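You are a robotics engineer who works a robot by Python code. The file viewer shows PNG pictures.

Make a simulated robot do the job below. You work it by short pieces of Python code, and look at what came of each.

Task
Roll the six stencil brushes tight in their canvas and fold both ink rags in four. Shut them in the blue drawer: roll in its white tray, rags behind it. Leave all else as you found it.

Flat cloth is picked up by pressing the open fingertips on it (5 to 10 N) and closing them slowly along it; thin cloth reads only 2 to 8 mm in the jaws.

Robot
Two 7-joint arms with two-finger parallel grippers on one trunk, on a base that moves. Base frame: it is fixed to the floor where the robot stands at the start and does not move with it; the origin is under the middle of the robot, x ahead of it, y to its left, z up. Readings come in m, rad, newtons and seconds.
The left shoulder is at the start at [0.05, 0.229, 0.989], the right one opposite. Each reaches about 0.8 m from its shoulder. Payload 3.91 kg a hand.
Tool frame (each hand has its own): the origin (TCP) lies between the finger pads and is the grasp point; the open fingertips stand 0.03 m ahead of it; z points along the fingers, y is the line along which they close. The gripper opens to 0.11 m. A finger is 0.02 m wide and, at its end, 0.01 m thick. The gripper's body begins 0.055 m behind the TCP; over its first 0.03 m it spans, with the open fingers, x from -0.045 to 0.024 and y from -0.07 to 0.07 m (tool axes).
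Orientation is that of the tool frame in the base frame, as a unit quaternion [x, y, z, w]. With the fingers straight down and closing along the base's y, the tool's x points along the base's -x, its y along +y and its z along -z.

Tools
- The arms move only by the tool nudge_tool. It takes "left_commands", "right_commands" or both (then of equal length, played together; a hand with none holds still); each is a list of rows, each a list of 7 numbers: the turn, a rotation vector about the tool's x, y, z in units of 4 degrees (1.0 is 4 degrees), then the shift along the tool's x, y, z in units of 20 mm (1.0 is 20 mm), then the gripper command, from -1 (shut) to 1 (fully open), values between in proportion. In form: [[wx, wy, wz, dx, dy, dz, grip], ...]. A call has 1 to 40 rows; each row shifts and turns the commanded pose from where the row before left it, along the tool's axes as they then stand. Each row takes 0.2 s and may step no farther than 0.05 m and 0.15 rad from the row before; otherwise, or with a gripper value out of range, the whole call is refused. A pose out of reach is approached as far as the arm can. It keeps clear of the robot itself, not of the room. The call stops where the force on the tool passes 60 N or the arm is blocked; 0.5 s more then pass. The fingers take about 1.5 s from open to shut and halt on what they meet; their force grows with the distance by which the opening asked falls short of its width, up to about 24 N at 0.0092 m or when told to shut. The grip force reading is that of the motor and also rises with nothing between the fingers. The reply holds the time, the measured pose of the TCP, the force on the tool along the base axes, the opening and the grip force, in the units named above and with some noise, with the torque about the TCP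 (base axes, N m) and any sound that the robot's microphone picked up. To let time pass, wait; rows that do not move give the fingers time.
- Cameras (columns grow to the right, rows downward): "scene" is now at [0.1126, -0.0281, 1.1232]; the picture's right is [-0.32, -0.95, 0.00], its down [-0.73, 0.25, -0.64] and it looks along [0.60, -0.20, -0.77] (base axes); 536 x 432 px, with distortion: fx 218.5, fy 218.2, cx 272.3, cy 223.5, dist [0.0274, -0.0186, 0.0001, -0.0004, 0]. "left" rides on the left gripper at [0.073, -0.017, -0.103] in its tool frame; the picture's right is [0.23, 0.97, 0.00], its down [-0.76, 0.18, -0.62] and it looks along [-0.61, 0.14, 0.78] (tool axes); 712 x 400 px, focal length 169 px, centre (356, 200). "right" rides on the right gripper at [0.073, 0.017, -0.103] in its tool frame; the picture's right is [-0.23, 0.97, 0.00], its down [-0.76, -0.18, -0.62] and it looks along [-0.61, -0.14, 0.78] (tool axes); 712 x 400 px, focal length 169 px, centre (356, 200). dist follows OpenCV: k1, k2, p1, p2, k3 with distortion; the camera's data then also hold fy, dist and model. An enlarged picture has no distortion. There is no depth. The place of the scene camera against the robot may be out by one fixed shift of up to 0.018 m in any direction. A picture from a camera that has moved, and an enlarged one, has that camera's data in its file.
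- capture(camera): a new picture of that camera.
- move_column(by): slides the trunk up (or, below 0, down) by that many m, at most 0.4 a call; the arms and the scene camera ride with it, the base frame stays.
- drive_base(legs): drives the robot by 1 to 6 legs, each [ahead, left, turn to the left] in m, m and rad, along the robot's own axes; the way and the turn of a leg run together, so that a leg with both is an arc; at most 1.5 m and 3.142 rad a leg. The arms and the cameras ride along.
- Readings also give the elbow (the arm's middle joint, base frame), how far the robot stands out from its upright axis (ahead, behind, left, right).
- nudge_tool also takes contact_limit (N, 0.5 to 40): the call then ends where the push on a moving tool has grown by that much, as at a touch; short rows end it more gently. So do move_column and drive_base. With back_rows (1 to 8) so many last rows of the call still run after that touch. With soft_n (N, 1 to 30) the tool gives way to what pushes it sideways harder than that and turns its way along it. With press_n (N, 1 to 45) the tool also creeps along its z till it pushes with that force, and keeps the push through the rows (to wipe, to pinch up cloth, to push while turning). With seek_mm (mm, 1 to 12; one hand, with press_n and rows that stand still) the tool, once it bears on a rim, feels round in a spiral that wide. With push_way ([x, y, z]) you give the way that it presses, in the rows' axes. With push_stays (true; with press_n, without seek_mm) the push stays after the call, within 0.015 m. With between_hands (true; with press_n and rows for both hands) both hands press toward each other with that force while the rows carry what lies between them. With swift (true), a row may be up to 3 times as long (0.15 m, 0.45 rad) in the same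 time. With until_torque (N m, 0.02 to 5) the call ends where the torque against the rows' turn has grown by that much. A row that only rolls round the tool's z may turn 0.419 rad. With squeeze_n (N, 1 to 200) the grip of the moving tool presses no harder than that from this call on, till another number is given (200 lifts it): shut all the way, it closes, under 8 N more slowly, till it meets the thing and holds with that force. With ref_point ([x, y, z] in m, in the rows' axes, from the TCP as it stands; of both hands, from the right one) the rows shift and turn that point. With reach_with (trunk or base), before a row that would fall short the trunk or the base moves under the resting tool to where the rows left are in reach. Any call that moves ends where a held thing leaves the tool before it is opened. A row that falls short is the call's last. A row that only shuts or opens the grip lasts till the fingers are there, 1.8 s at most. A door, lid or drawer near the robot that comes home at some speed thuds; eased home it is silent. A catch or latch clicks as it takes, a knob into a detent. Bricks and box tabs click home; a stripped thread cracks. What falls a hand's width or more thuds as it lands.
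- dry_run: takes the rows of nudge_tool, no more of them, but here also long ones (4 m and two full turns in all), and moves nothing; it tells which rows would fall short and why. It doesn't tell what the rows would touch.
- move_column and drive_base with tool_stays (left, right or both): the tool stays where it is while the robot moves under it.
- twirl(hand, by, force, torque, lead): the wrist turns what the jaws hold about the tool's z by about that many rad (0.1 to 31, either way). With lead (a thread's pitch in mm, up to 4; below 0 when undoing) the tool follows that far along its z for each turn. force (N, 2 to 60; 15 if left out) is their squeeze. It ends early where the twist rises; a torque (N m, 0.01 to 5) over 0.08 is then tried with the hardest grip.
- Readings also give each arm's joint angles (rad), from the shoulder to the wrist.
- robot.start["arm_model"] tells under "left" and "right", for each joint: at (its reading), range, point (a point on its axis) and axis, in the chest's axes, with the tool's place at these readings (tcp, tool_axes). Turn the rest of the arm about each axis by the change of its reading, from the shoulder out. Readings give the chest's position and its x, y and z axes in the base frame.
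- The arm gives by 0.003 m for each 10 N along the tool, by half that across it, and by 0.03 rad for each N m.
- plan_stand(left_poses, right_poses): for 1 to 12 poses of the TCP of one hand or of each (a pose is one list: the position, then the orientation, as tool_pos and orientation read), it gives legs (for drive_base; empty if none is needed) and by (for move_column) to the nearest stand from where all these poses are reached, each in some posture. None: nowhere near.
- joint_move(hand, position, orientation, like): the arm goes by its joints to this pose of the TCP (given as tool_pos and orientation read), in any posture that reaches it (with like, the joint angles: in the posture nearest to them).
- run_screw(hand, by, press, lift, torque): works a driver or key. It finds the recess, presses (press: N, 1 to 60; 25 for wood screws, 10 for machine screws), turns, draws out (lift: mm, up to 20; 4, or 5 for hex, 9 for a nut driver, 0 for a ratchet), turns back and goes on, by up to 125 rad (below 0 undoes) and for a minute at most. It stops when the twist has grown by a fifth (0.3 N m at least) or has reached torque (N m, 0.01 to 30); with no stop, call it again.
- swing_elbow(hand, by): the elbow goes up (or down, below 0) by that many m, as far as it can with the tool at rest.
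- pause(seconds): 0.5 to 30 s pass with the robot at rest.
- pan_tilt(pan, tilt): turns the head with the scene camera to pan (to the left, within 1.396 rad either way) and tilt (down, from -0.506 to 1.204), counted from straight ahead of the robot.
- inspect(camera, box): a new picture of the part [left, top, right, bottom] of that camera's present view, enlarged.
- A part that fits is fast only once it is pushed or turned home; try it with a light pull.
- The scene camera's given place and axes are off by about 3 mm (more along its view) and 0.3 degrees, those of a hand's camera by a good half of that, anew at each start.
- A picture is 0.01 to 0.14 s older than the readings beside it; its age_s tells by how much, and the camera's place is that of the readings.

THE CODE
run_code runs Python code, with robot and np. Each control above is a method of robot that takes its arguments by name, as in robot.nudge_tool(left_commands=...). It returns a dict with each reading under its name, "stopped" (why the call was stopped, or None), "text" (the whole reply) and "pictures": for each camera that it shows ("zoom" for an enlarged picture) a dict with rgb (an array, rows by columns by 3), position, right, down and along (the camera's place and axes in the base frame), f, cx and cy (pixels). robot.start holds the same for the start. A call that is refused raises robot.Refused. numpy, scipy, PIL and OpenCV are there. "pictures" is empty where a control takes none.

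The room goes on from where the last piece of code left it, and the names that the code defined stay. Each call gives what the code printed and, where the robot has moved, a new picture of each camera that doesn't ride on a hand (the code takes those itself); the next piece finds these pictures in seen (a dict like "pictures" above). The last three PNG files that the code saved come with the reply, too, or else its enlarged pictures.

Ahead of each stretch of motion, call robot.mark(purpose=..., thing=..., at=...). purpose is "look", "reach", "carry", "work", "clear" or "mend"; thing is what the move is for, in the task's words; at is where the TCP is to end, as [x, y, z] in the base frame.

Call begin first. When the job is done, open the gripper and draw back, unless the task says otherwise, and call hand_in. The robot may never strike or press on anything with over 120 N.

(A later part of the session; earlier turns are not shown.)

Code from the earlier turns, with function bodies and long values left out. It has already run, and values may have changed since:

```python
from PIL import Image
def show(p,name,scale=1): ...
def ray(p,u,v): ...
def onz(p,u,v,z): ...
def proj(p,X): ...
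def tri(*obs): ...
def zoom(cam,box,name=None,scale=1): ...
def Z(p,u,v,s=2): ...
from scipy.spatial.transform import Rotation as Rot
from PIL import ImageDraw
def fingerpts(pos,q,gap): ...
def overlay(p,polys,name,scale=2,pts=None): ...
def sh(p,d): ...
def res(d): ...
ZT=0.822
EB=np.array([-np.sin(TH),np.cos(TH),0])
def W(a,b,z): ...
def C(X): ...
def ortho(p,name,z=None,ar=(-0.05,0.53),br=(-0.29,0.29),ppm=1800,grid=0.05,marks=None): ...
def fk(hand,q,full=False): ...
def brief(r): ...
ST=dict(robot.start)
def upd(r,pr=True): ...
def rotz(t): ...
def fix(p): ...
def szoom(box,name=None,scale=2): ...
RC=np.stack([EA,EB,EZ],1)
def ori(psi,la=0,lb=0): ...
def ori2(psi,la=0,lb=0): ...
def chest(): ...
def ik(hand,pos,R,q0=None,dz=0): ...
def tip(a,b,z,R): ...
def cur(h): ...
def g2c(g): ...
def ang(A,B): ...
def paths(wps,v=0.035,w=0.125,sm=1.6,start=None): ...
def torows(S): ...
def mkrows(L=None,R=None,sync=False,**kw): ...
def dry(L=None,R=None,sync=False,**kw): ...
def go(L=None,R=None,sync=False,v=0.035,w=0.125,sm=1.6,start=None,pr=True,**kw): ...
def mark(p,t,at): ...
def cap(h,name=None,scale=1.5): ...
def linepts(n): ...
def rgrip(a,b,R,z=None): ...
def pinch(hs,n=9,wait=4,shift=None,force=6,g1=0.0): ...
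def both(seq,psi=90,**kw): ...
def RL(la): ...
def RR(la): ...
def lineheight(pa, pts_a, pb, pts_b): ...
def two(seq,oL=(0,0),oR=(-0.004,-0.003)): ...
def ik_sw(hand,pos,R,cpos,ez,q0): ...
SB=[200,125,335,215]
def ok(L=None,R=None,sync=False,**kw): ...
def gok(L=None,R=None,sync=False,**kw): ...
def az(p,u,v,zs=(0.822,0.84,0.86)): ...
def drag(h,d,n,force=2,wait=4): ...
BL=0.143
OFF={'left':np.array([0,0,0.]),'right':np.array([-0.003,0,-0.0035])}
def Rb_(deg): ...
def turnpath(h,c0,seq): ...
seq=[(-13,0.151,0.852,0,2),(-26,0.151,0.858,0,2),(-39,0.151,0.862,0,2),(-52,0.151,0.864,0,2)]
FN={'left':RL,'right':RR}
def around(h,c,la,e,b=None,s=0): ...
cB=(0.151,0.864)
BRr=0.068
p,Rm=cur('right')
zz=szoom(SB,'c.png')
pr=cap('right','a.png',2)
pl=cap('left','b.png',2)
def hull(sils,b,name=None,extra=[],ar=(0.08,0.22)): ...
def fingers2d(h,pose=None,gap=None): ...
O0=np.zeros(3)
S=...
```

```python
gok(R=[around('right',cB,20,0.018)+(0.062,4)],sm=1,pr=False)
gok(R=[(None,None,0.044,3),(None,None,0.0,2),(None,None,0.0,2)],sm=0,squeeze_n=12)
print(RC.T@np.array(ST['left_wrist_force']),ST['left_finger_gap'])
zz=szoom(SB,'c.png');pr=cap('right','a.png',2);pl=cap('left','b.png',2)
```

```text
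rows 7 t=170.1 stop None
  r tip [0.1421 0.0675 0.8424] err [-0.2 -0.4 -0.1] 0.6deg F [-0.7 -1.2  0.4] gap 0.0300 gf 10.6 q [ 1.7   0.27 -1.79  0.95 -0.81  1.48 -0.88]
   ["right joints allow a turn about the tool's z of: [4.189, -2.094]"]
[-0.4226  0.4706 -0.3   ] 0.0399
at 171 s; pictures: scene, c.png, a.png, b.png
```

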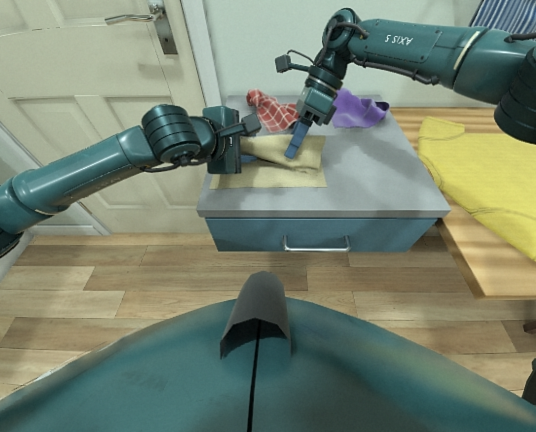

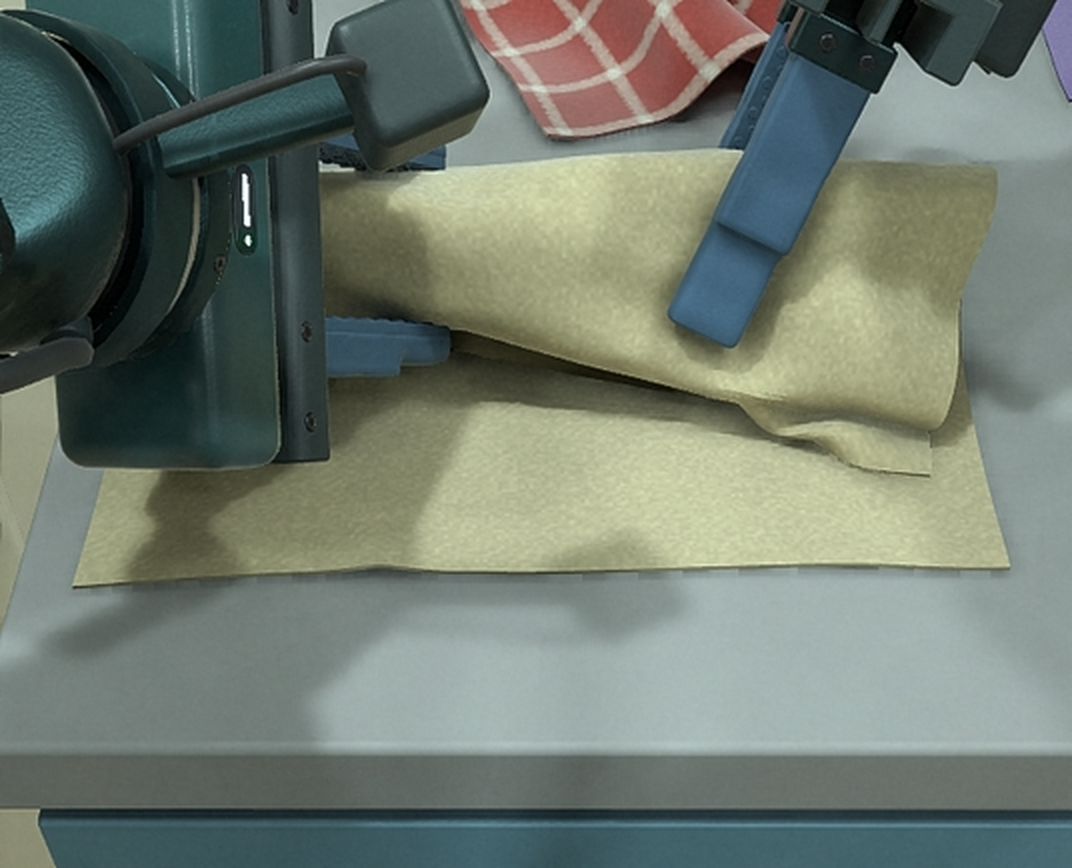

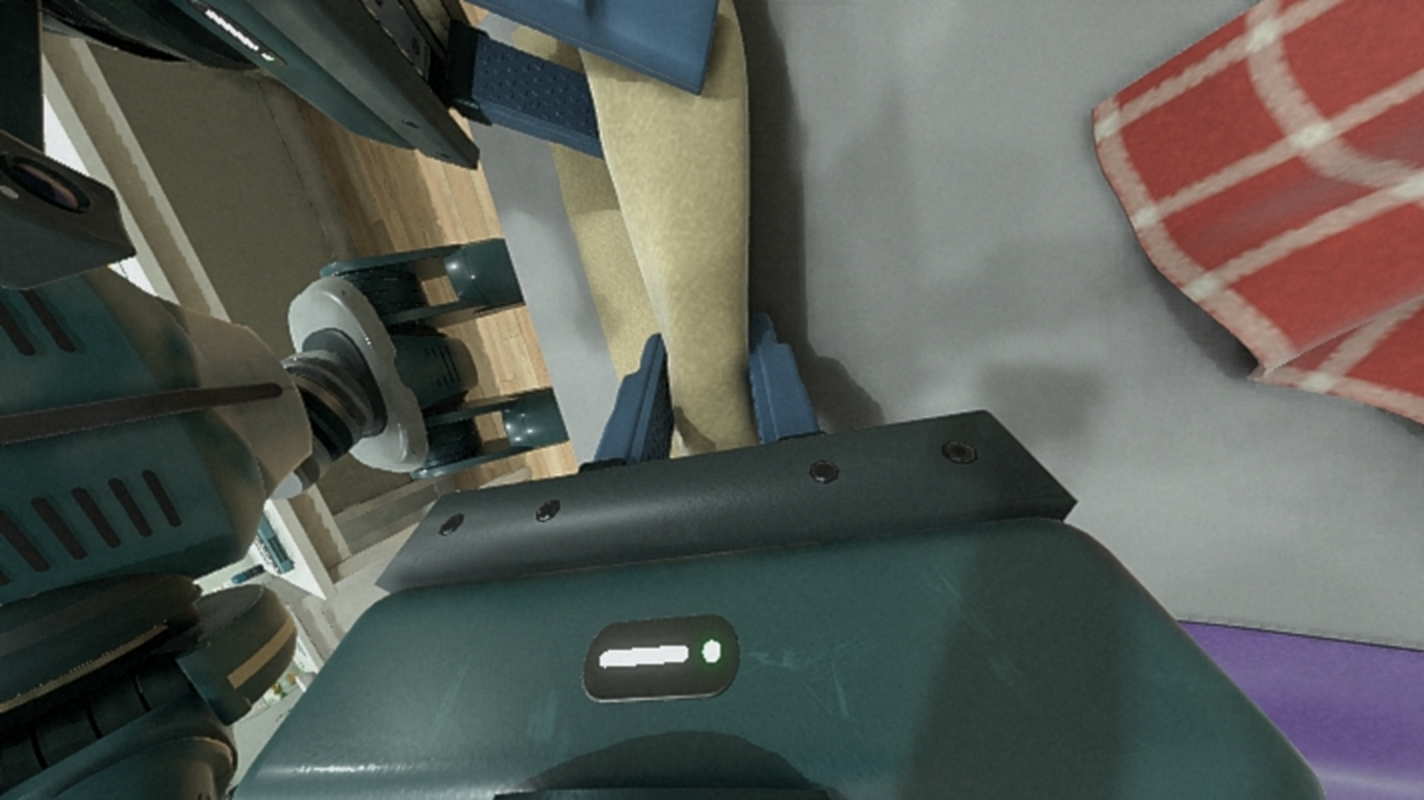

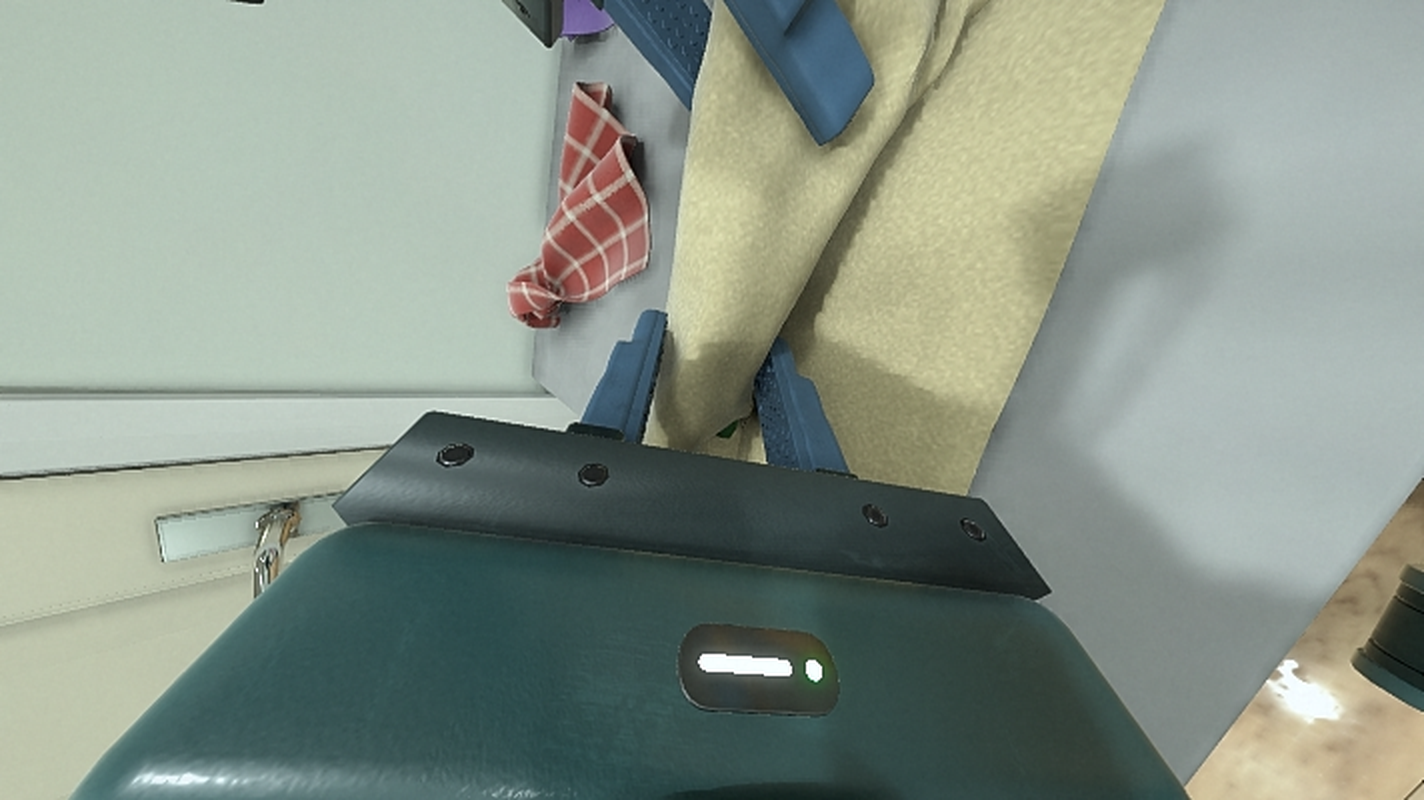

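```python
gok(R=[(None,None,0.0,1)],sm=0,squeeze_n=16,pr=False)
mark('reach','canvas bundle: new grip',around('left',cB,20,0.018)[0])
p,Rm=cur('left')
gok(L=[(p+0.001*Rm[:,1]*np.sign(Rm[2,1]),Rm,0.052,2),(None,None,0.054,1)],sm=0,pr=False)
gok(L=[around('left',cB,-50,-0.028)+(0.058,2),around('left',cB,-15,-0.038)+(0.066,),around('left',cB,20,-0.03)+(0.066,)],w=0.14)
print(ST['right_finger_gap'],ST['right_gripper_force'],RC.T@np.array(ST['right_wrist_force']))
zz=szoom(SB,'c.png');pr=cap('right','a.png',2);pl=cap('left','b.png',2)
```

```text
rows 13 t=180.6 stop None
  l tip [0.1616 0.1628 0.8923] err [0.4 0.1 0.2] 0.2deg F [-0.1  0.4  0.2] gap 0.0664 gf 0.1 q [ 1.5   0.2  -1.08  0.77 -1.4   1.88 -0.83]
   ["left joints allow a turn about the tool's z of: [2.094, -3.84]"]
0.0288 14.2 [-0.1834 -0.0797  0.2   ]
at 182 s; pictures: scene, c.png, a.png, b.png
```

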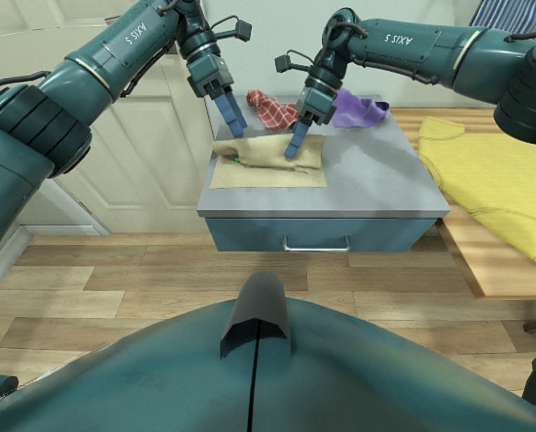

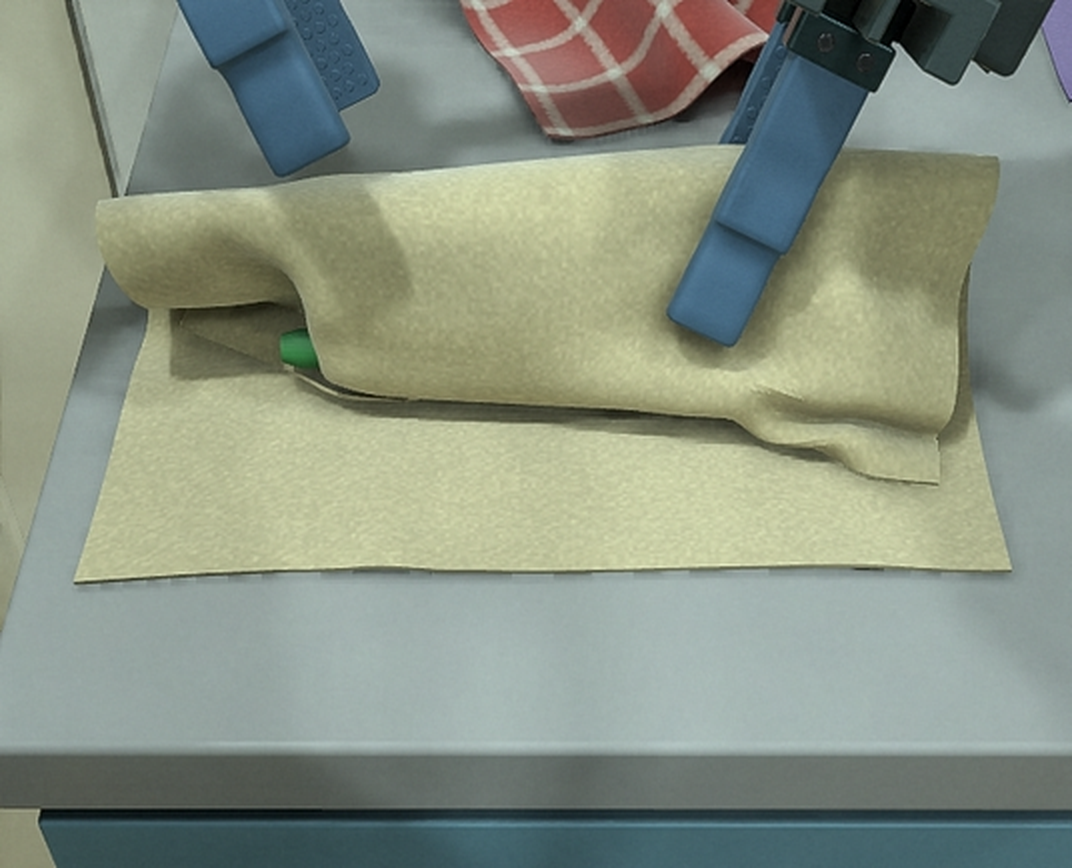

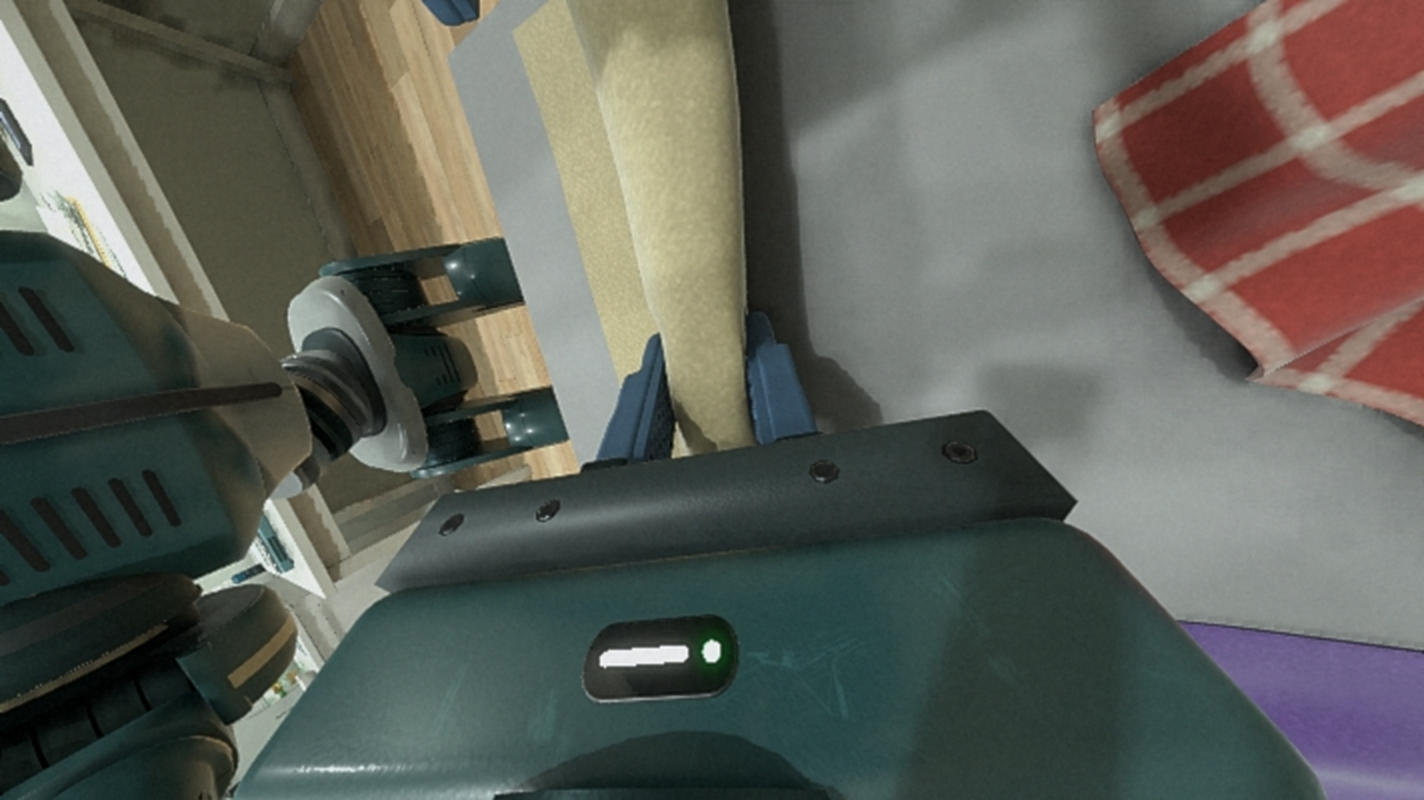

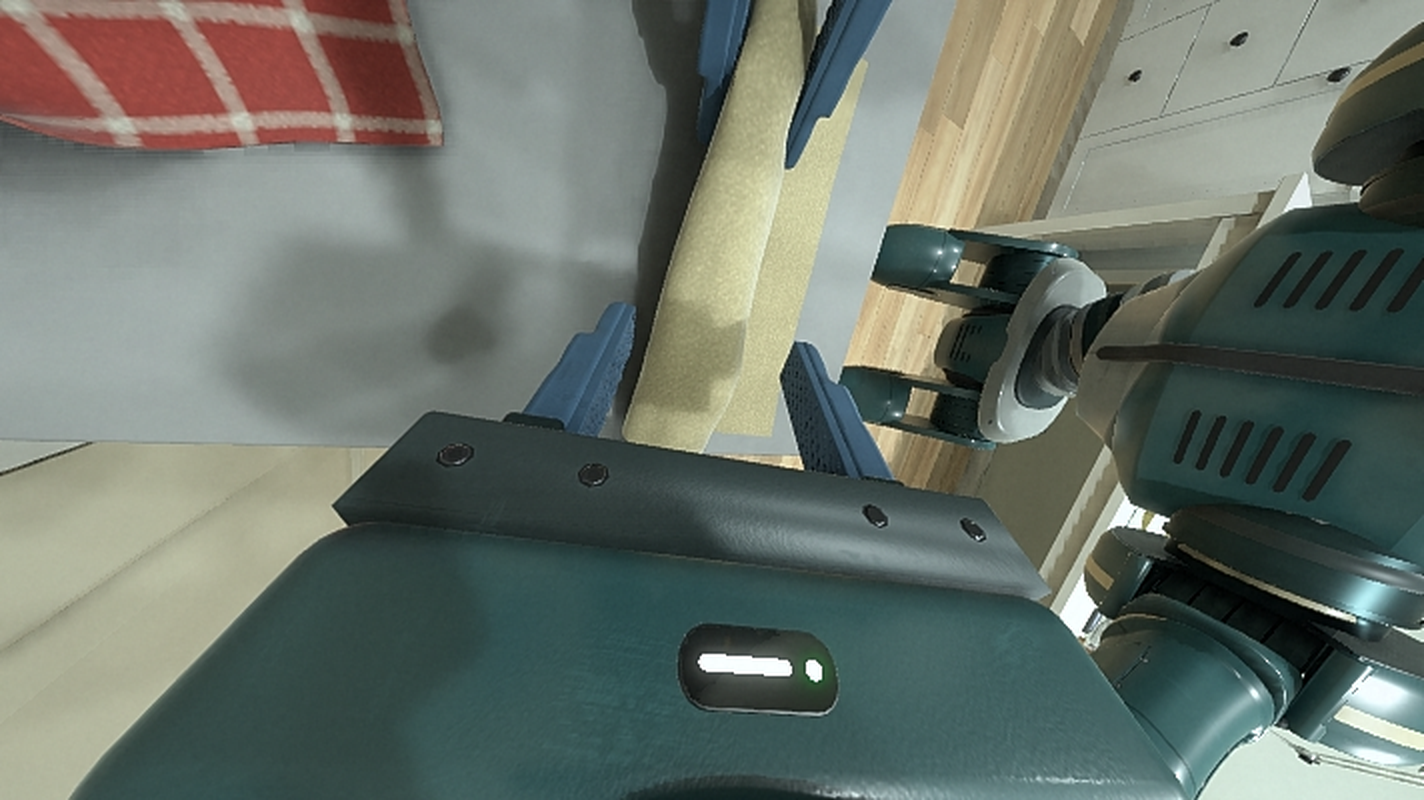

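```python
print('green',az(zz,282,350,(0.826,0.83,0.835)),'flap edge',az(zz,400,400,(0.823,0.826)),'tail',C(onz(*Z(zz,540,572),ZT)))
mark('work','canvas: roll the bundle',tip(0.131,BRr,0.846,RR(-50)))
def rp(a,z,la,g=None,n=None,h='right'): return (tip(a+OFF[h][0],BRr if h=='right' else BL,z+OFF[h][2],FN[h](la)),FN[h](la),g,n)
gok(R=[rp(0.141,0.845,2,None,2.6),rp(0.137,0.846,-16,None,2.6),rp(0.134,0.848,-33,None,2.5),rp(0.133,0.850,-50,None,2.5)],sm=1)
zz=szoom(SB,'c.png');pr=cap('right','a.png',2);pl=cap('left','b.png',2)
```

```text
green [array([0.1506, 0.1833]), array([0.1453, 0.1822]), array([0.1387, 0.1808])] flap edge [array([0.1317, 0.1478]), array([0.1279, 0.1473])] tail [0.0624 0.1065 0.822 ]
rows 12 t=184.8 stop None
  r tip [0.1296 0.0677 0.8471] err [-0.3 -0.4  0.6] 0.2deg F [0.3 0.1 0.1] gap 0.0286 gf 13.1 q [ 1.87  0.63 -2.05  2.1  -2.56  0.78  0.26]
   ["right joints allow a turn about the tool's z of: [4.189, -3.84]"]
at 186 s; pictures: scene, c.png, a.png, b.png
```

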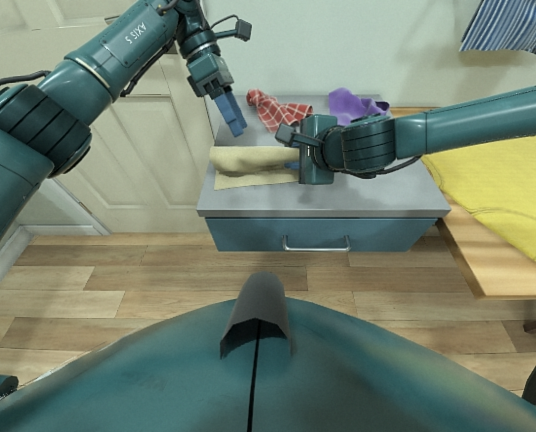

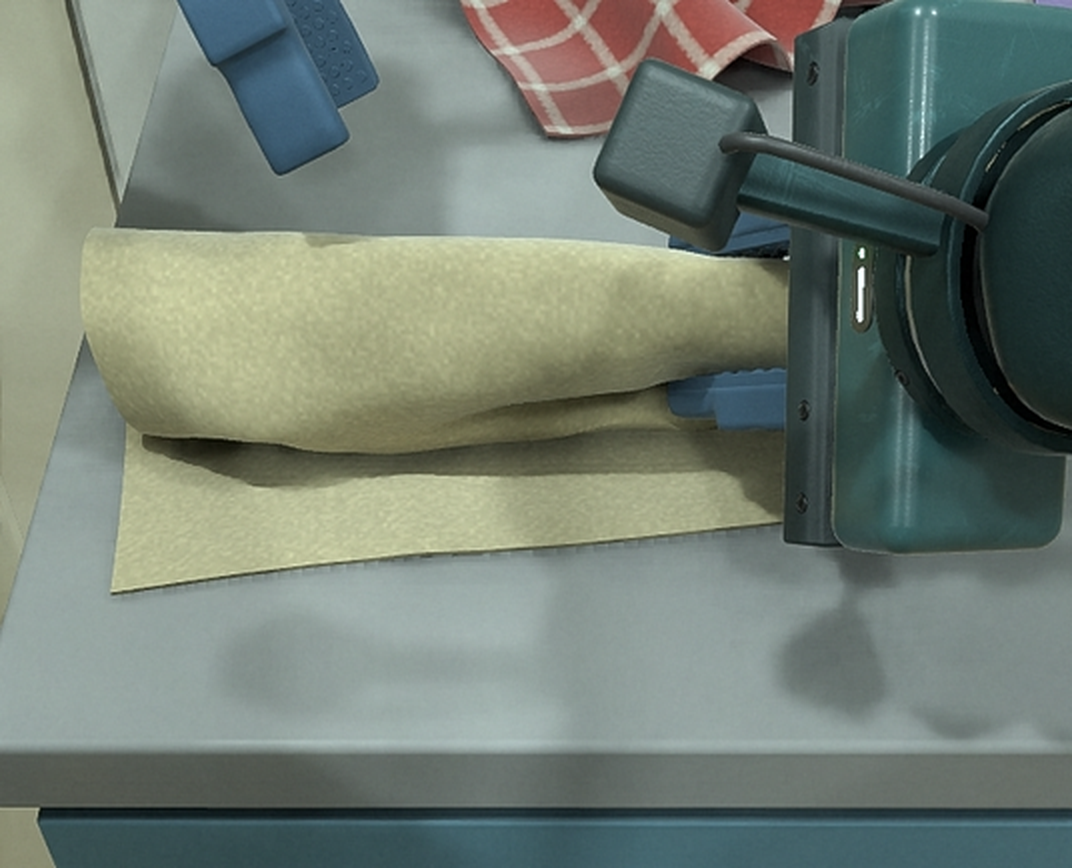

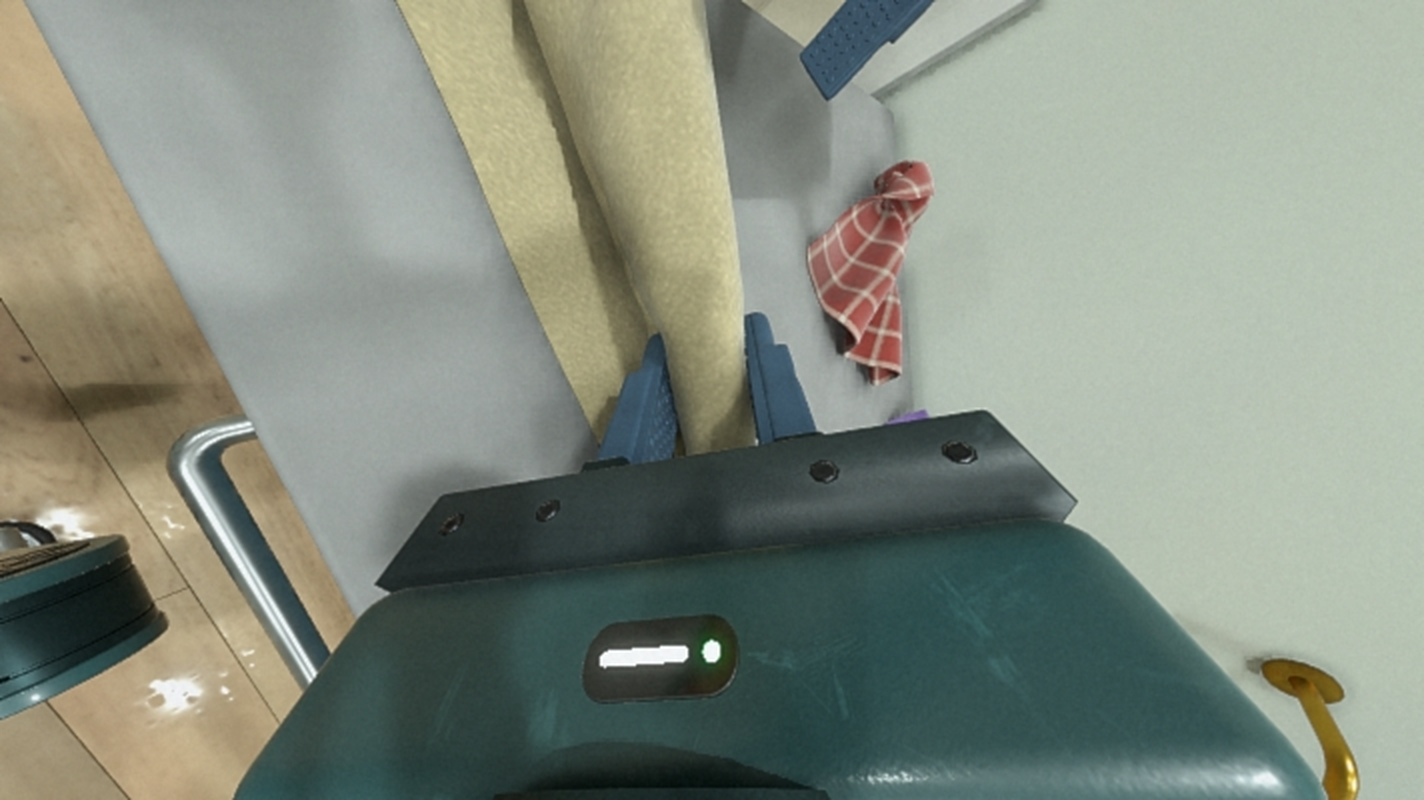

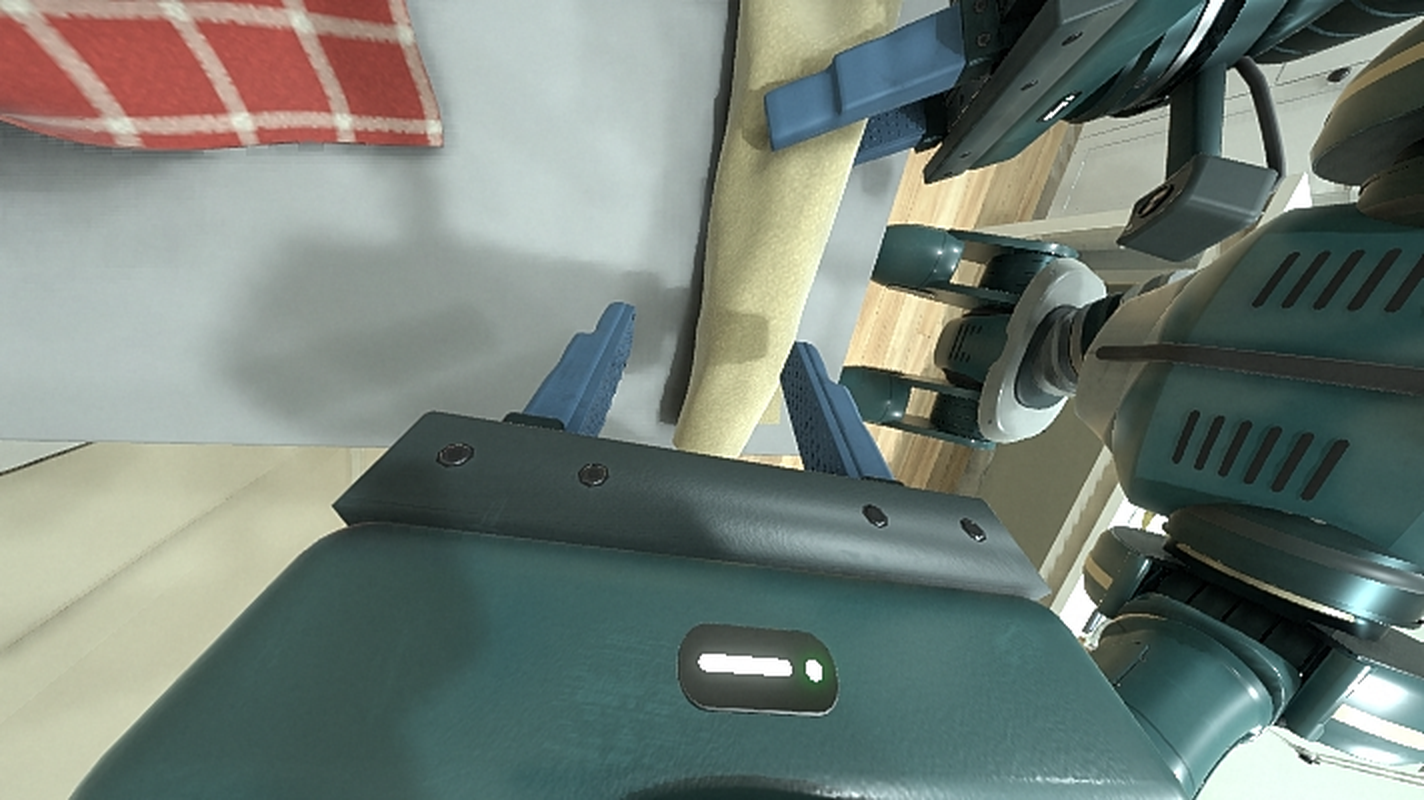

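```python
S=[(zz,[(250,232),(400,235),(550,240),(650,248)],'red',O0),(zz,[(250,443),(380,452),(470,442),(600,425)],'red',O0),
(pr,[(706,0),(715,100),(735,200),(743,300)],'blue',OFF['right']),(pr,[(525,0),(565,115),(610,215),(650,310)],'blue',OFF['right']),
(pl,[(730,100),(712,200),(703,300),(692,380)],'green',O0),(pl,[(860,140),(830,230),(803,315),(778,385)],'green',O0)]
cB=(0.124,0.848)
hull(S,0.143,'a.png',fingers2d('right')+fingers2d('left',around('left',cB,10,0.012),0.072),ar=(0.06,0.20));hull(S,0.09,'b.png',fingers2d('right'),ar=(0.06,0.20))
```

```text
at 186 s; pictures: a.png, b.png
```

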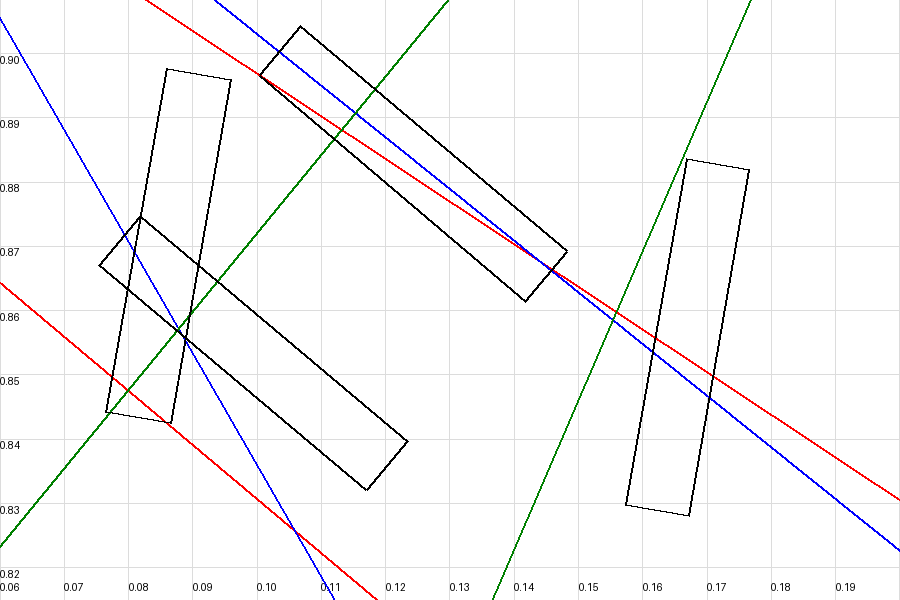

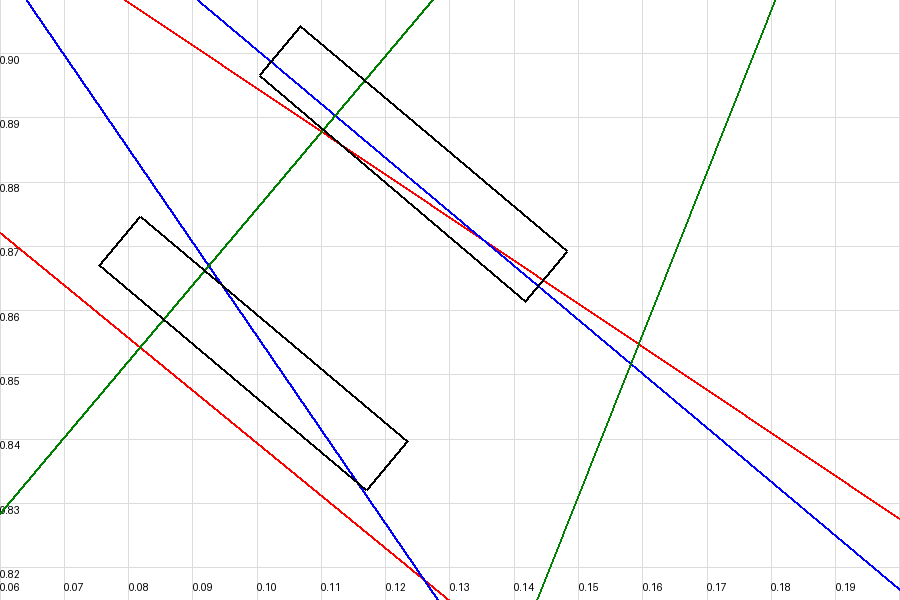

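```python
print('tail edge',[C(onz(*Z(zz,u,v),ZT)) for u,v in[(112,594),(300,567),(400,555),(550,541),(700,529),(780,522)]])
BL=0.143
def lp(a,z,la,g=None,n=None): return rp(a,z,la,g,n,'left')
mark('reach','canvas tail',lp(0.079,0.828,-10)[0])
w=[lp(0.13,0.905,8,0.03),lp(0.078,0.895,-8,0.004),lp(0.078,0.834,-10,0.004)]
w[0]=(w[0][0]+0.015*EB,)+w[0][1:];w[1]=(w[1][0]+0.012*EB,)+w[1][1:]
gok(L=w)
zz=szoom(SB,'c.png');pl=cap('left','b.png',2)
```

```text
tail edge [array([0.0533, 0.2181, 0.822 ]), array([0.0635, 0.1699, 0.822 ]), array([0.0681, 0.1438, 0.822 ]), array([0.0735, 0.1039, 0.822 ]), array([0.0783, 0.0635, 0.822 ]), array([0.0811, 0.0418, 0.822 ])]
rows 8 t=188.8 stop None
  l tip [0.0772 0.1429 0.8341] err [-0.7 -0.   0.1] 0.2deg F [-0.  -0.2  0.2] gap 0.0082 gf 0.1 q [ 1.24  0.6  -1.11  1.86 -1.74  1.43 -0.45]
   ["left joints allow a turn about the tool's z of: [2.443, -3.491]"]
at 189 s; pictures: scene, c.png, b.png
```

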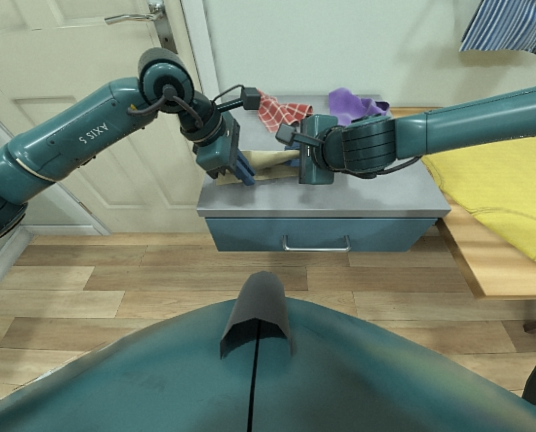

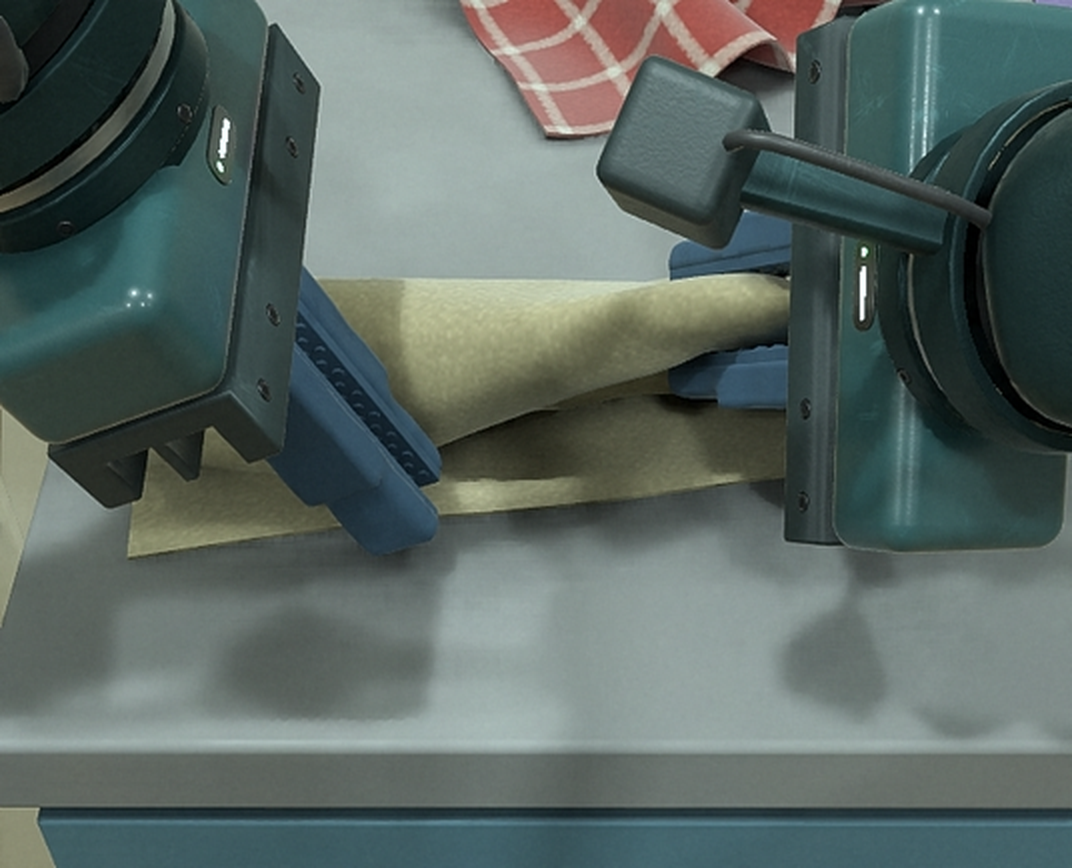

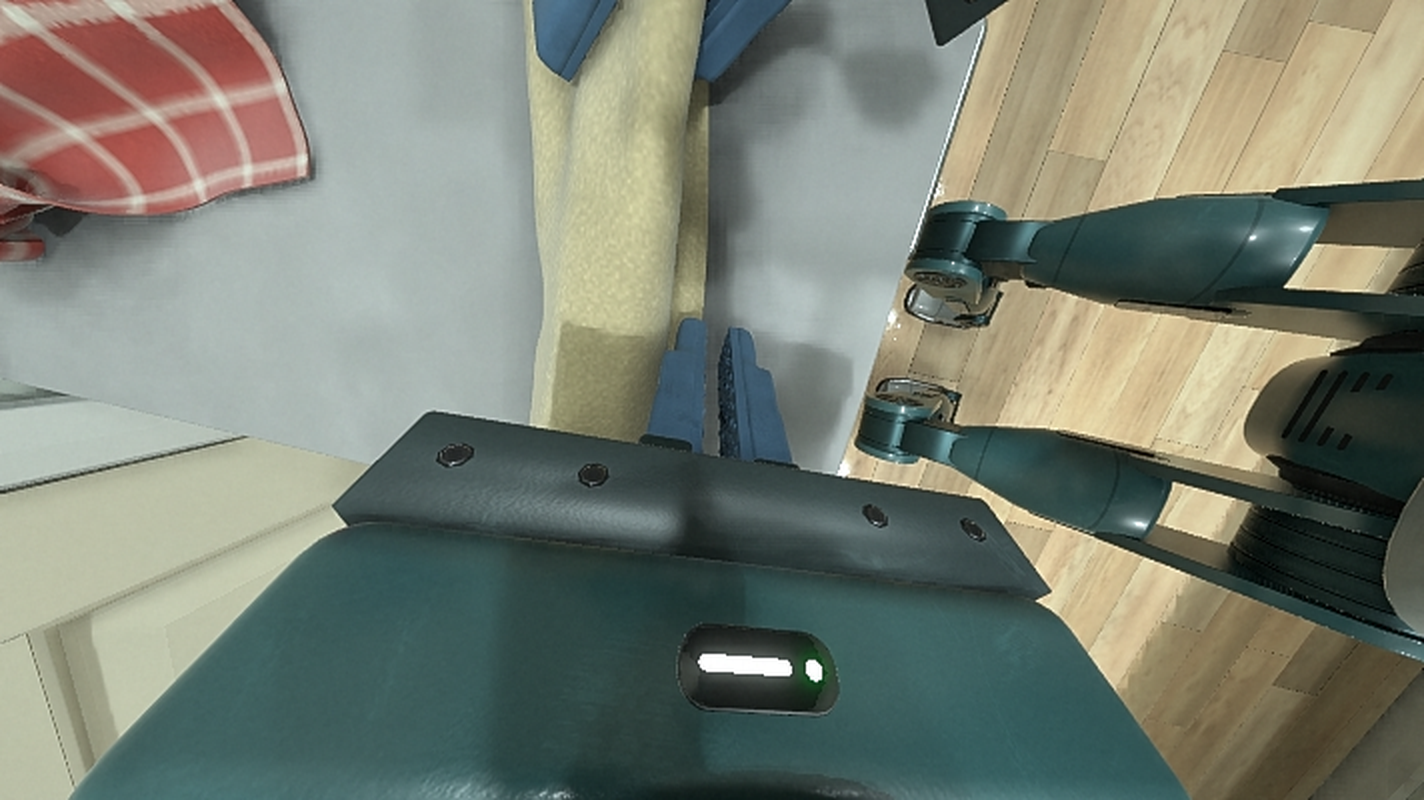

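```python
print(ST['right_finger_gap'],ST['right_gripper_force'])
pr=cap('right','a.png',2)
print('tail edge',[C(onz(*Z(zz,u,v),ZT)) for u,v in[(128,557),(300,528),(450,514),(600,500),(780,480)]])
print('rear',[C(onz(*Z(pl,u,v),0.832)) for u,v in[(526,20),(533,150),(545,290),(532,420)]])
print('front',[C(onz(*Z(pl,u,v),0.845)) for u,v in[(695,60),(683,170),(673,290)]])
print(az(zz,450,279))
zl=zoom('left',[240,0,400,220],'b.png',1.5)
```

```text
0.0181 13.1
tail edge [array([0.0672, 0.2161, 0.822 ]), array([0.0785, 0.1714, 0.822 ]), array([0.0841, 0.1312, 0.822 ]), array([0.0898, 0.0904, 0.822 ]), array([0.098 , 0.0406, 0.822 ])]
rear [array([0.1729, 0.0356, 0.832 ]), array([0.1663, 0.0797, 0.832 ]), array([0.1559, 0.1345, 0.832 ]), array([0.1566, 0.197 , 0.832 ])]
front [array([0.102 , 0.0462, 0.845 ]), array([0.0999, 0.081 , 0.845 ]), array([0.096 , 0.1241, 0.845 ])]
[array([0.1901, 0.1359]), array([0.1642, 0.1337]), array([0.1355, 0.1313])]
at 194 s; pictures: a.png, b.png
```

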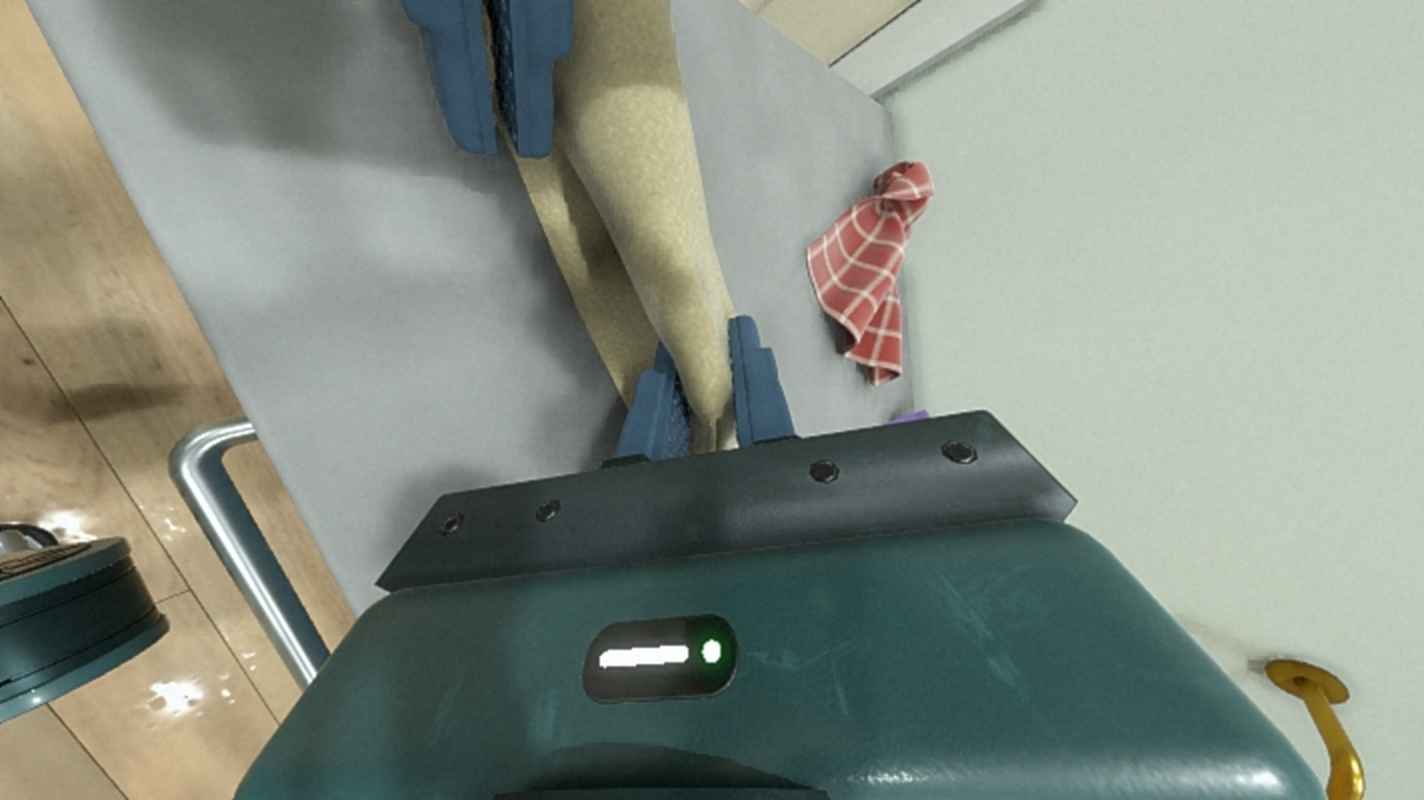

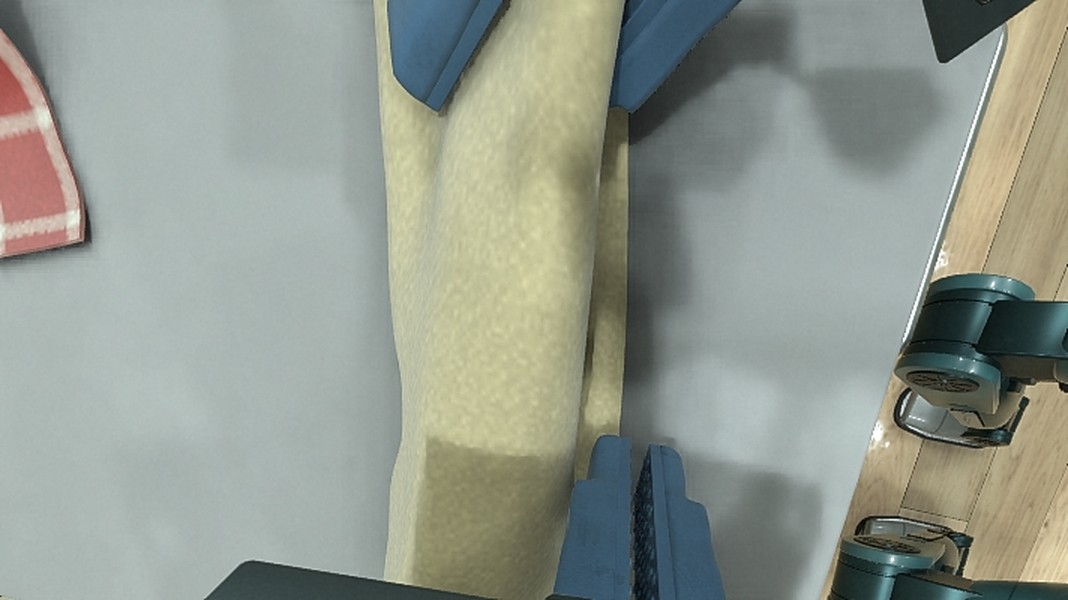

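```python
mark('mend','canvas: draw the slack out by the tail',lp(0.055,0.828,1)[0])
gok(L=[lp(0.080,0.8305,1,0.008,2)],sm=1,pr=False)
drag('left',[-0.027,0,0],8,force=3,wait=3)
print(ST['right_finger_gap'],ST['right_gripper_force'],RC.T@np.array(ST['right_wrist_force']))
zz=szoom(SB,'c.png');pl=cap('left','b.png',2);pr=cap('right','a.png',2)
```

```text
None tip [0.0531 0.1429 0.8281] F [ 1.7 -0.5  2.2]
0.0181 13.1 [-0.8293  0.4028  0.9   ]
at 199 s; pictures: scene, c.png, b.png, a.png
```

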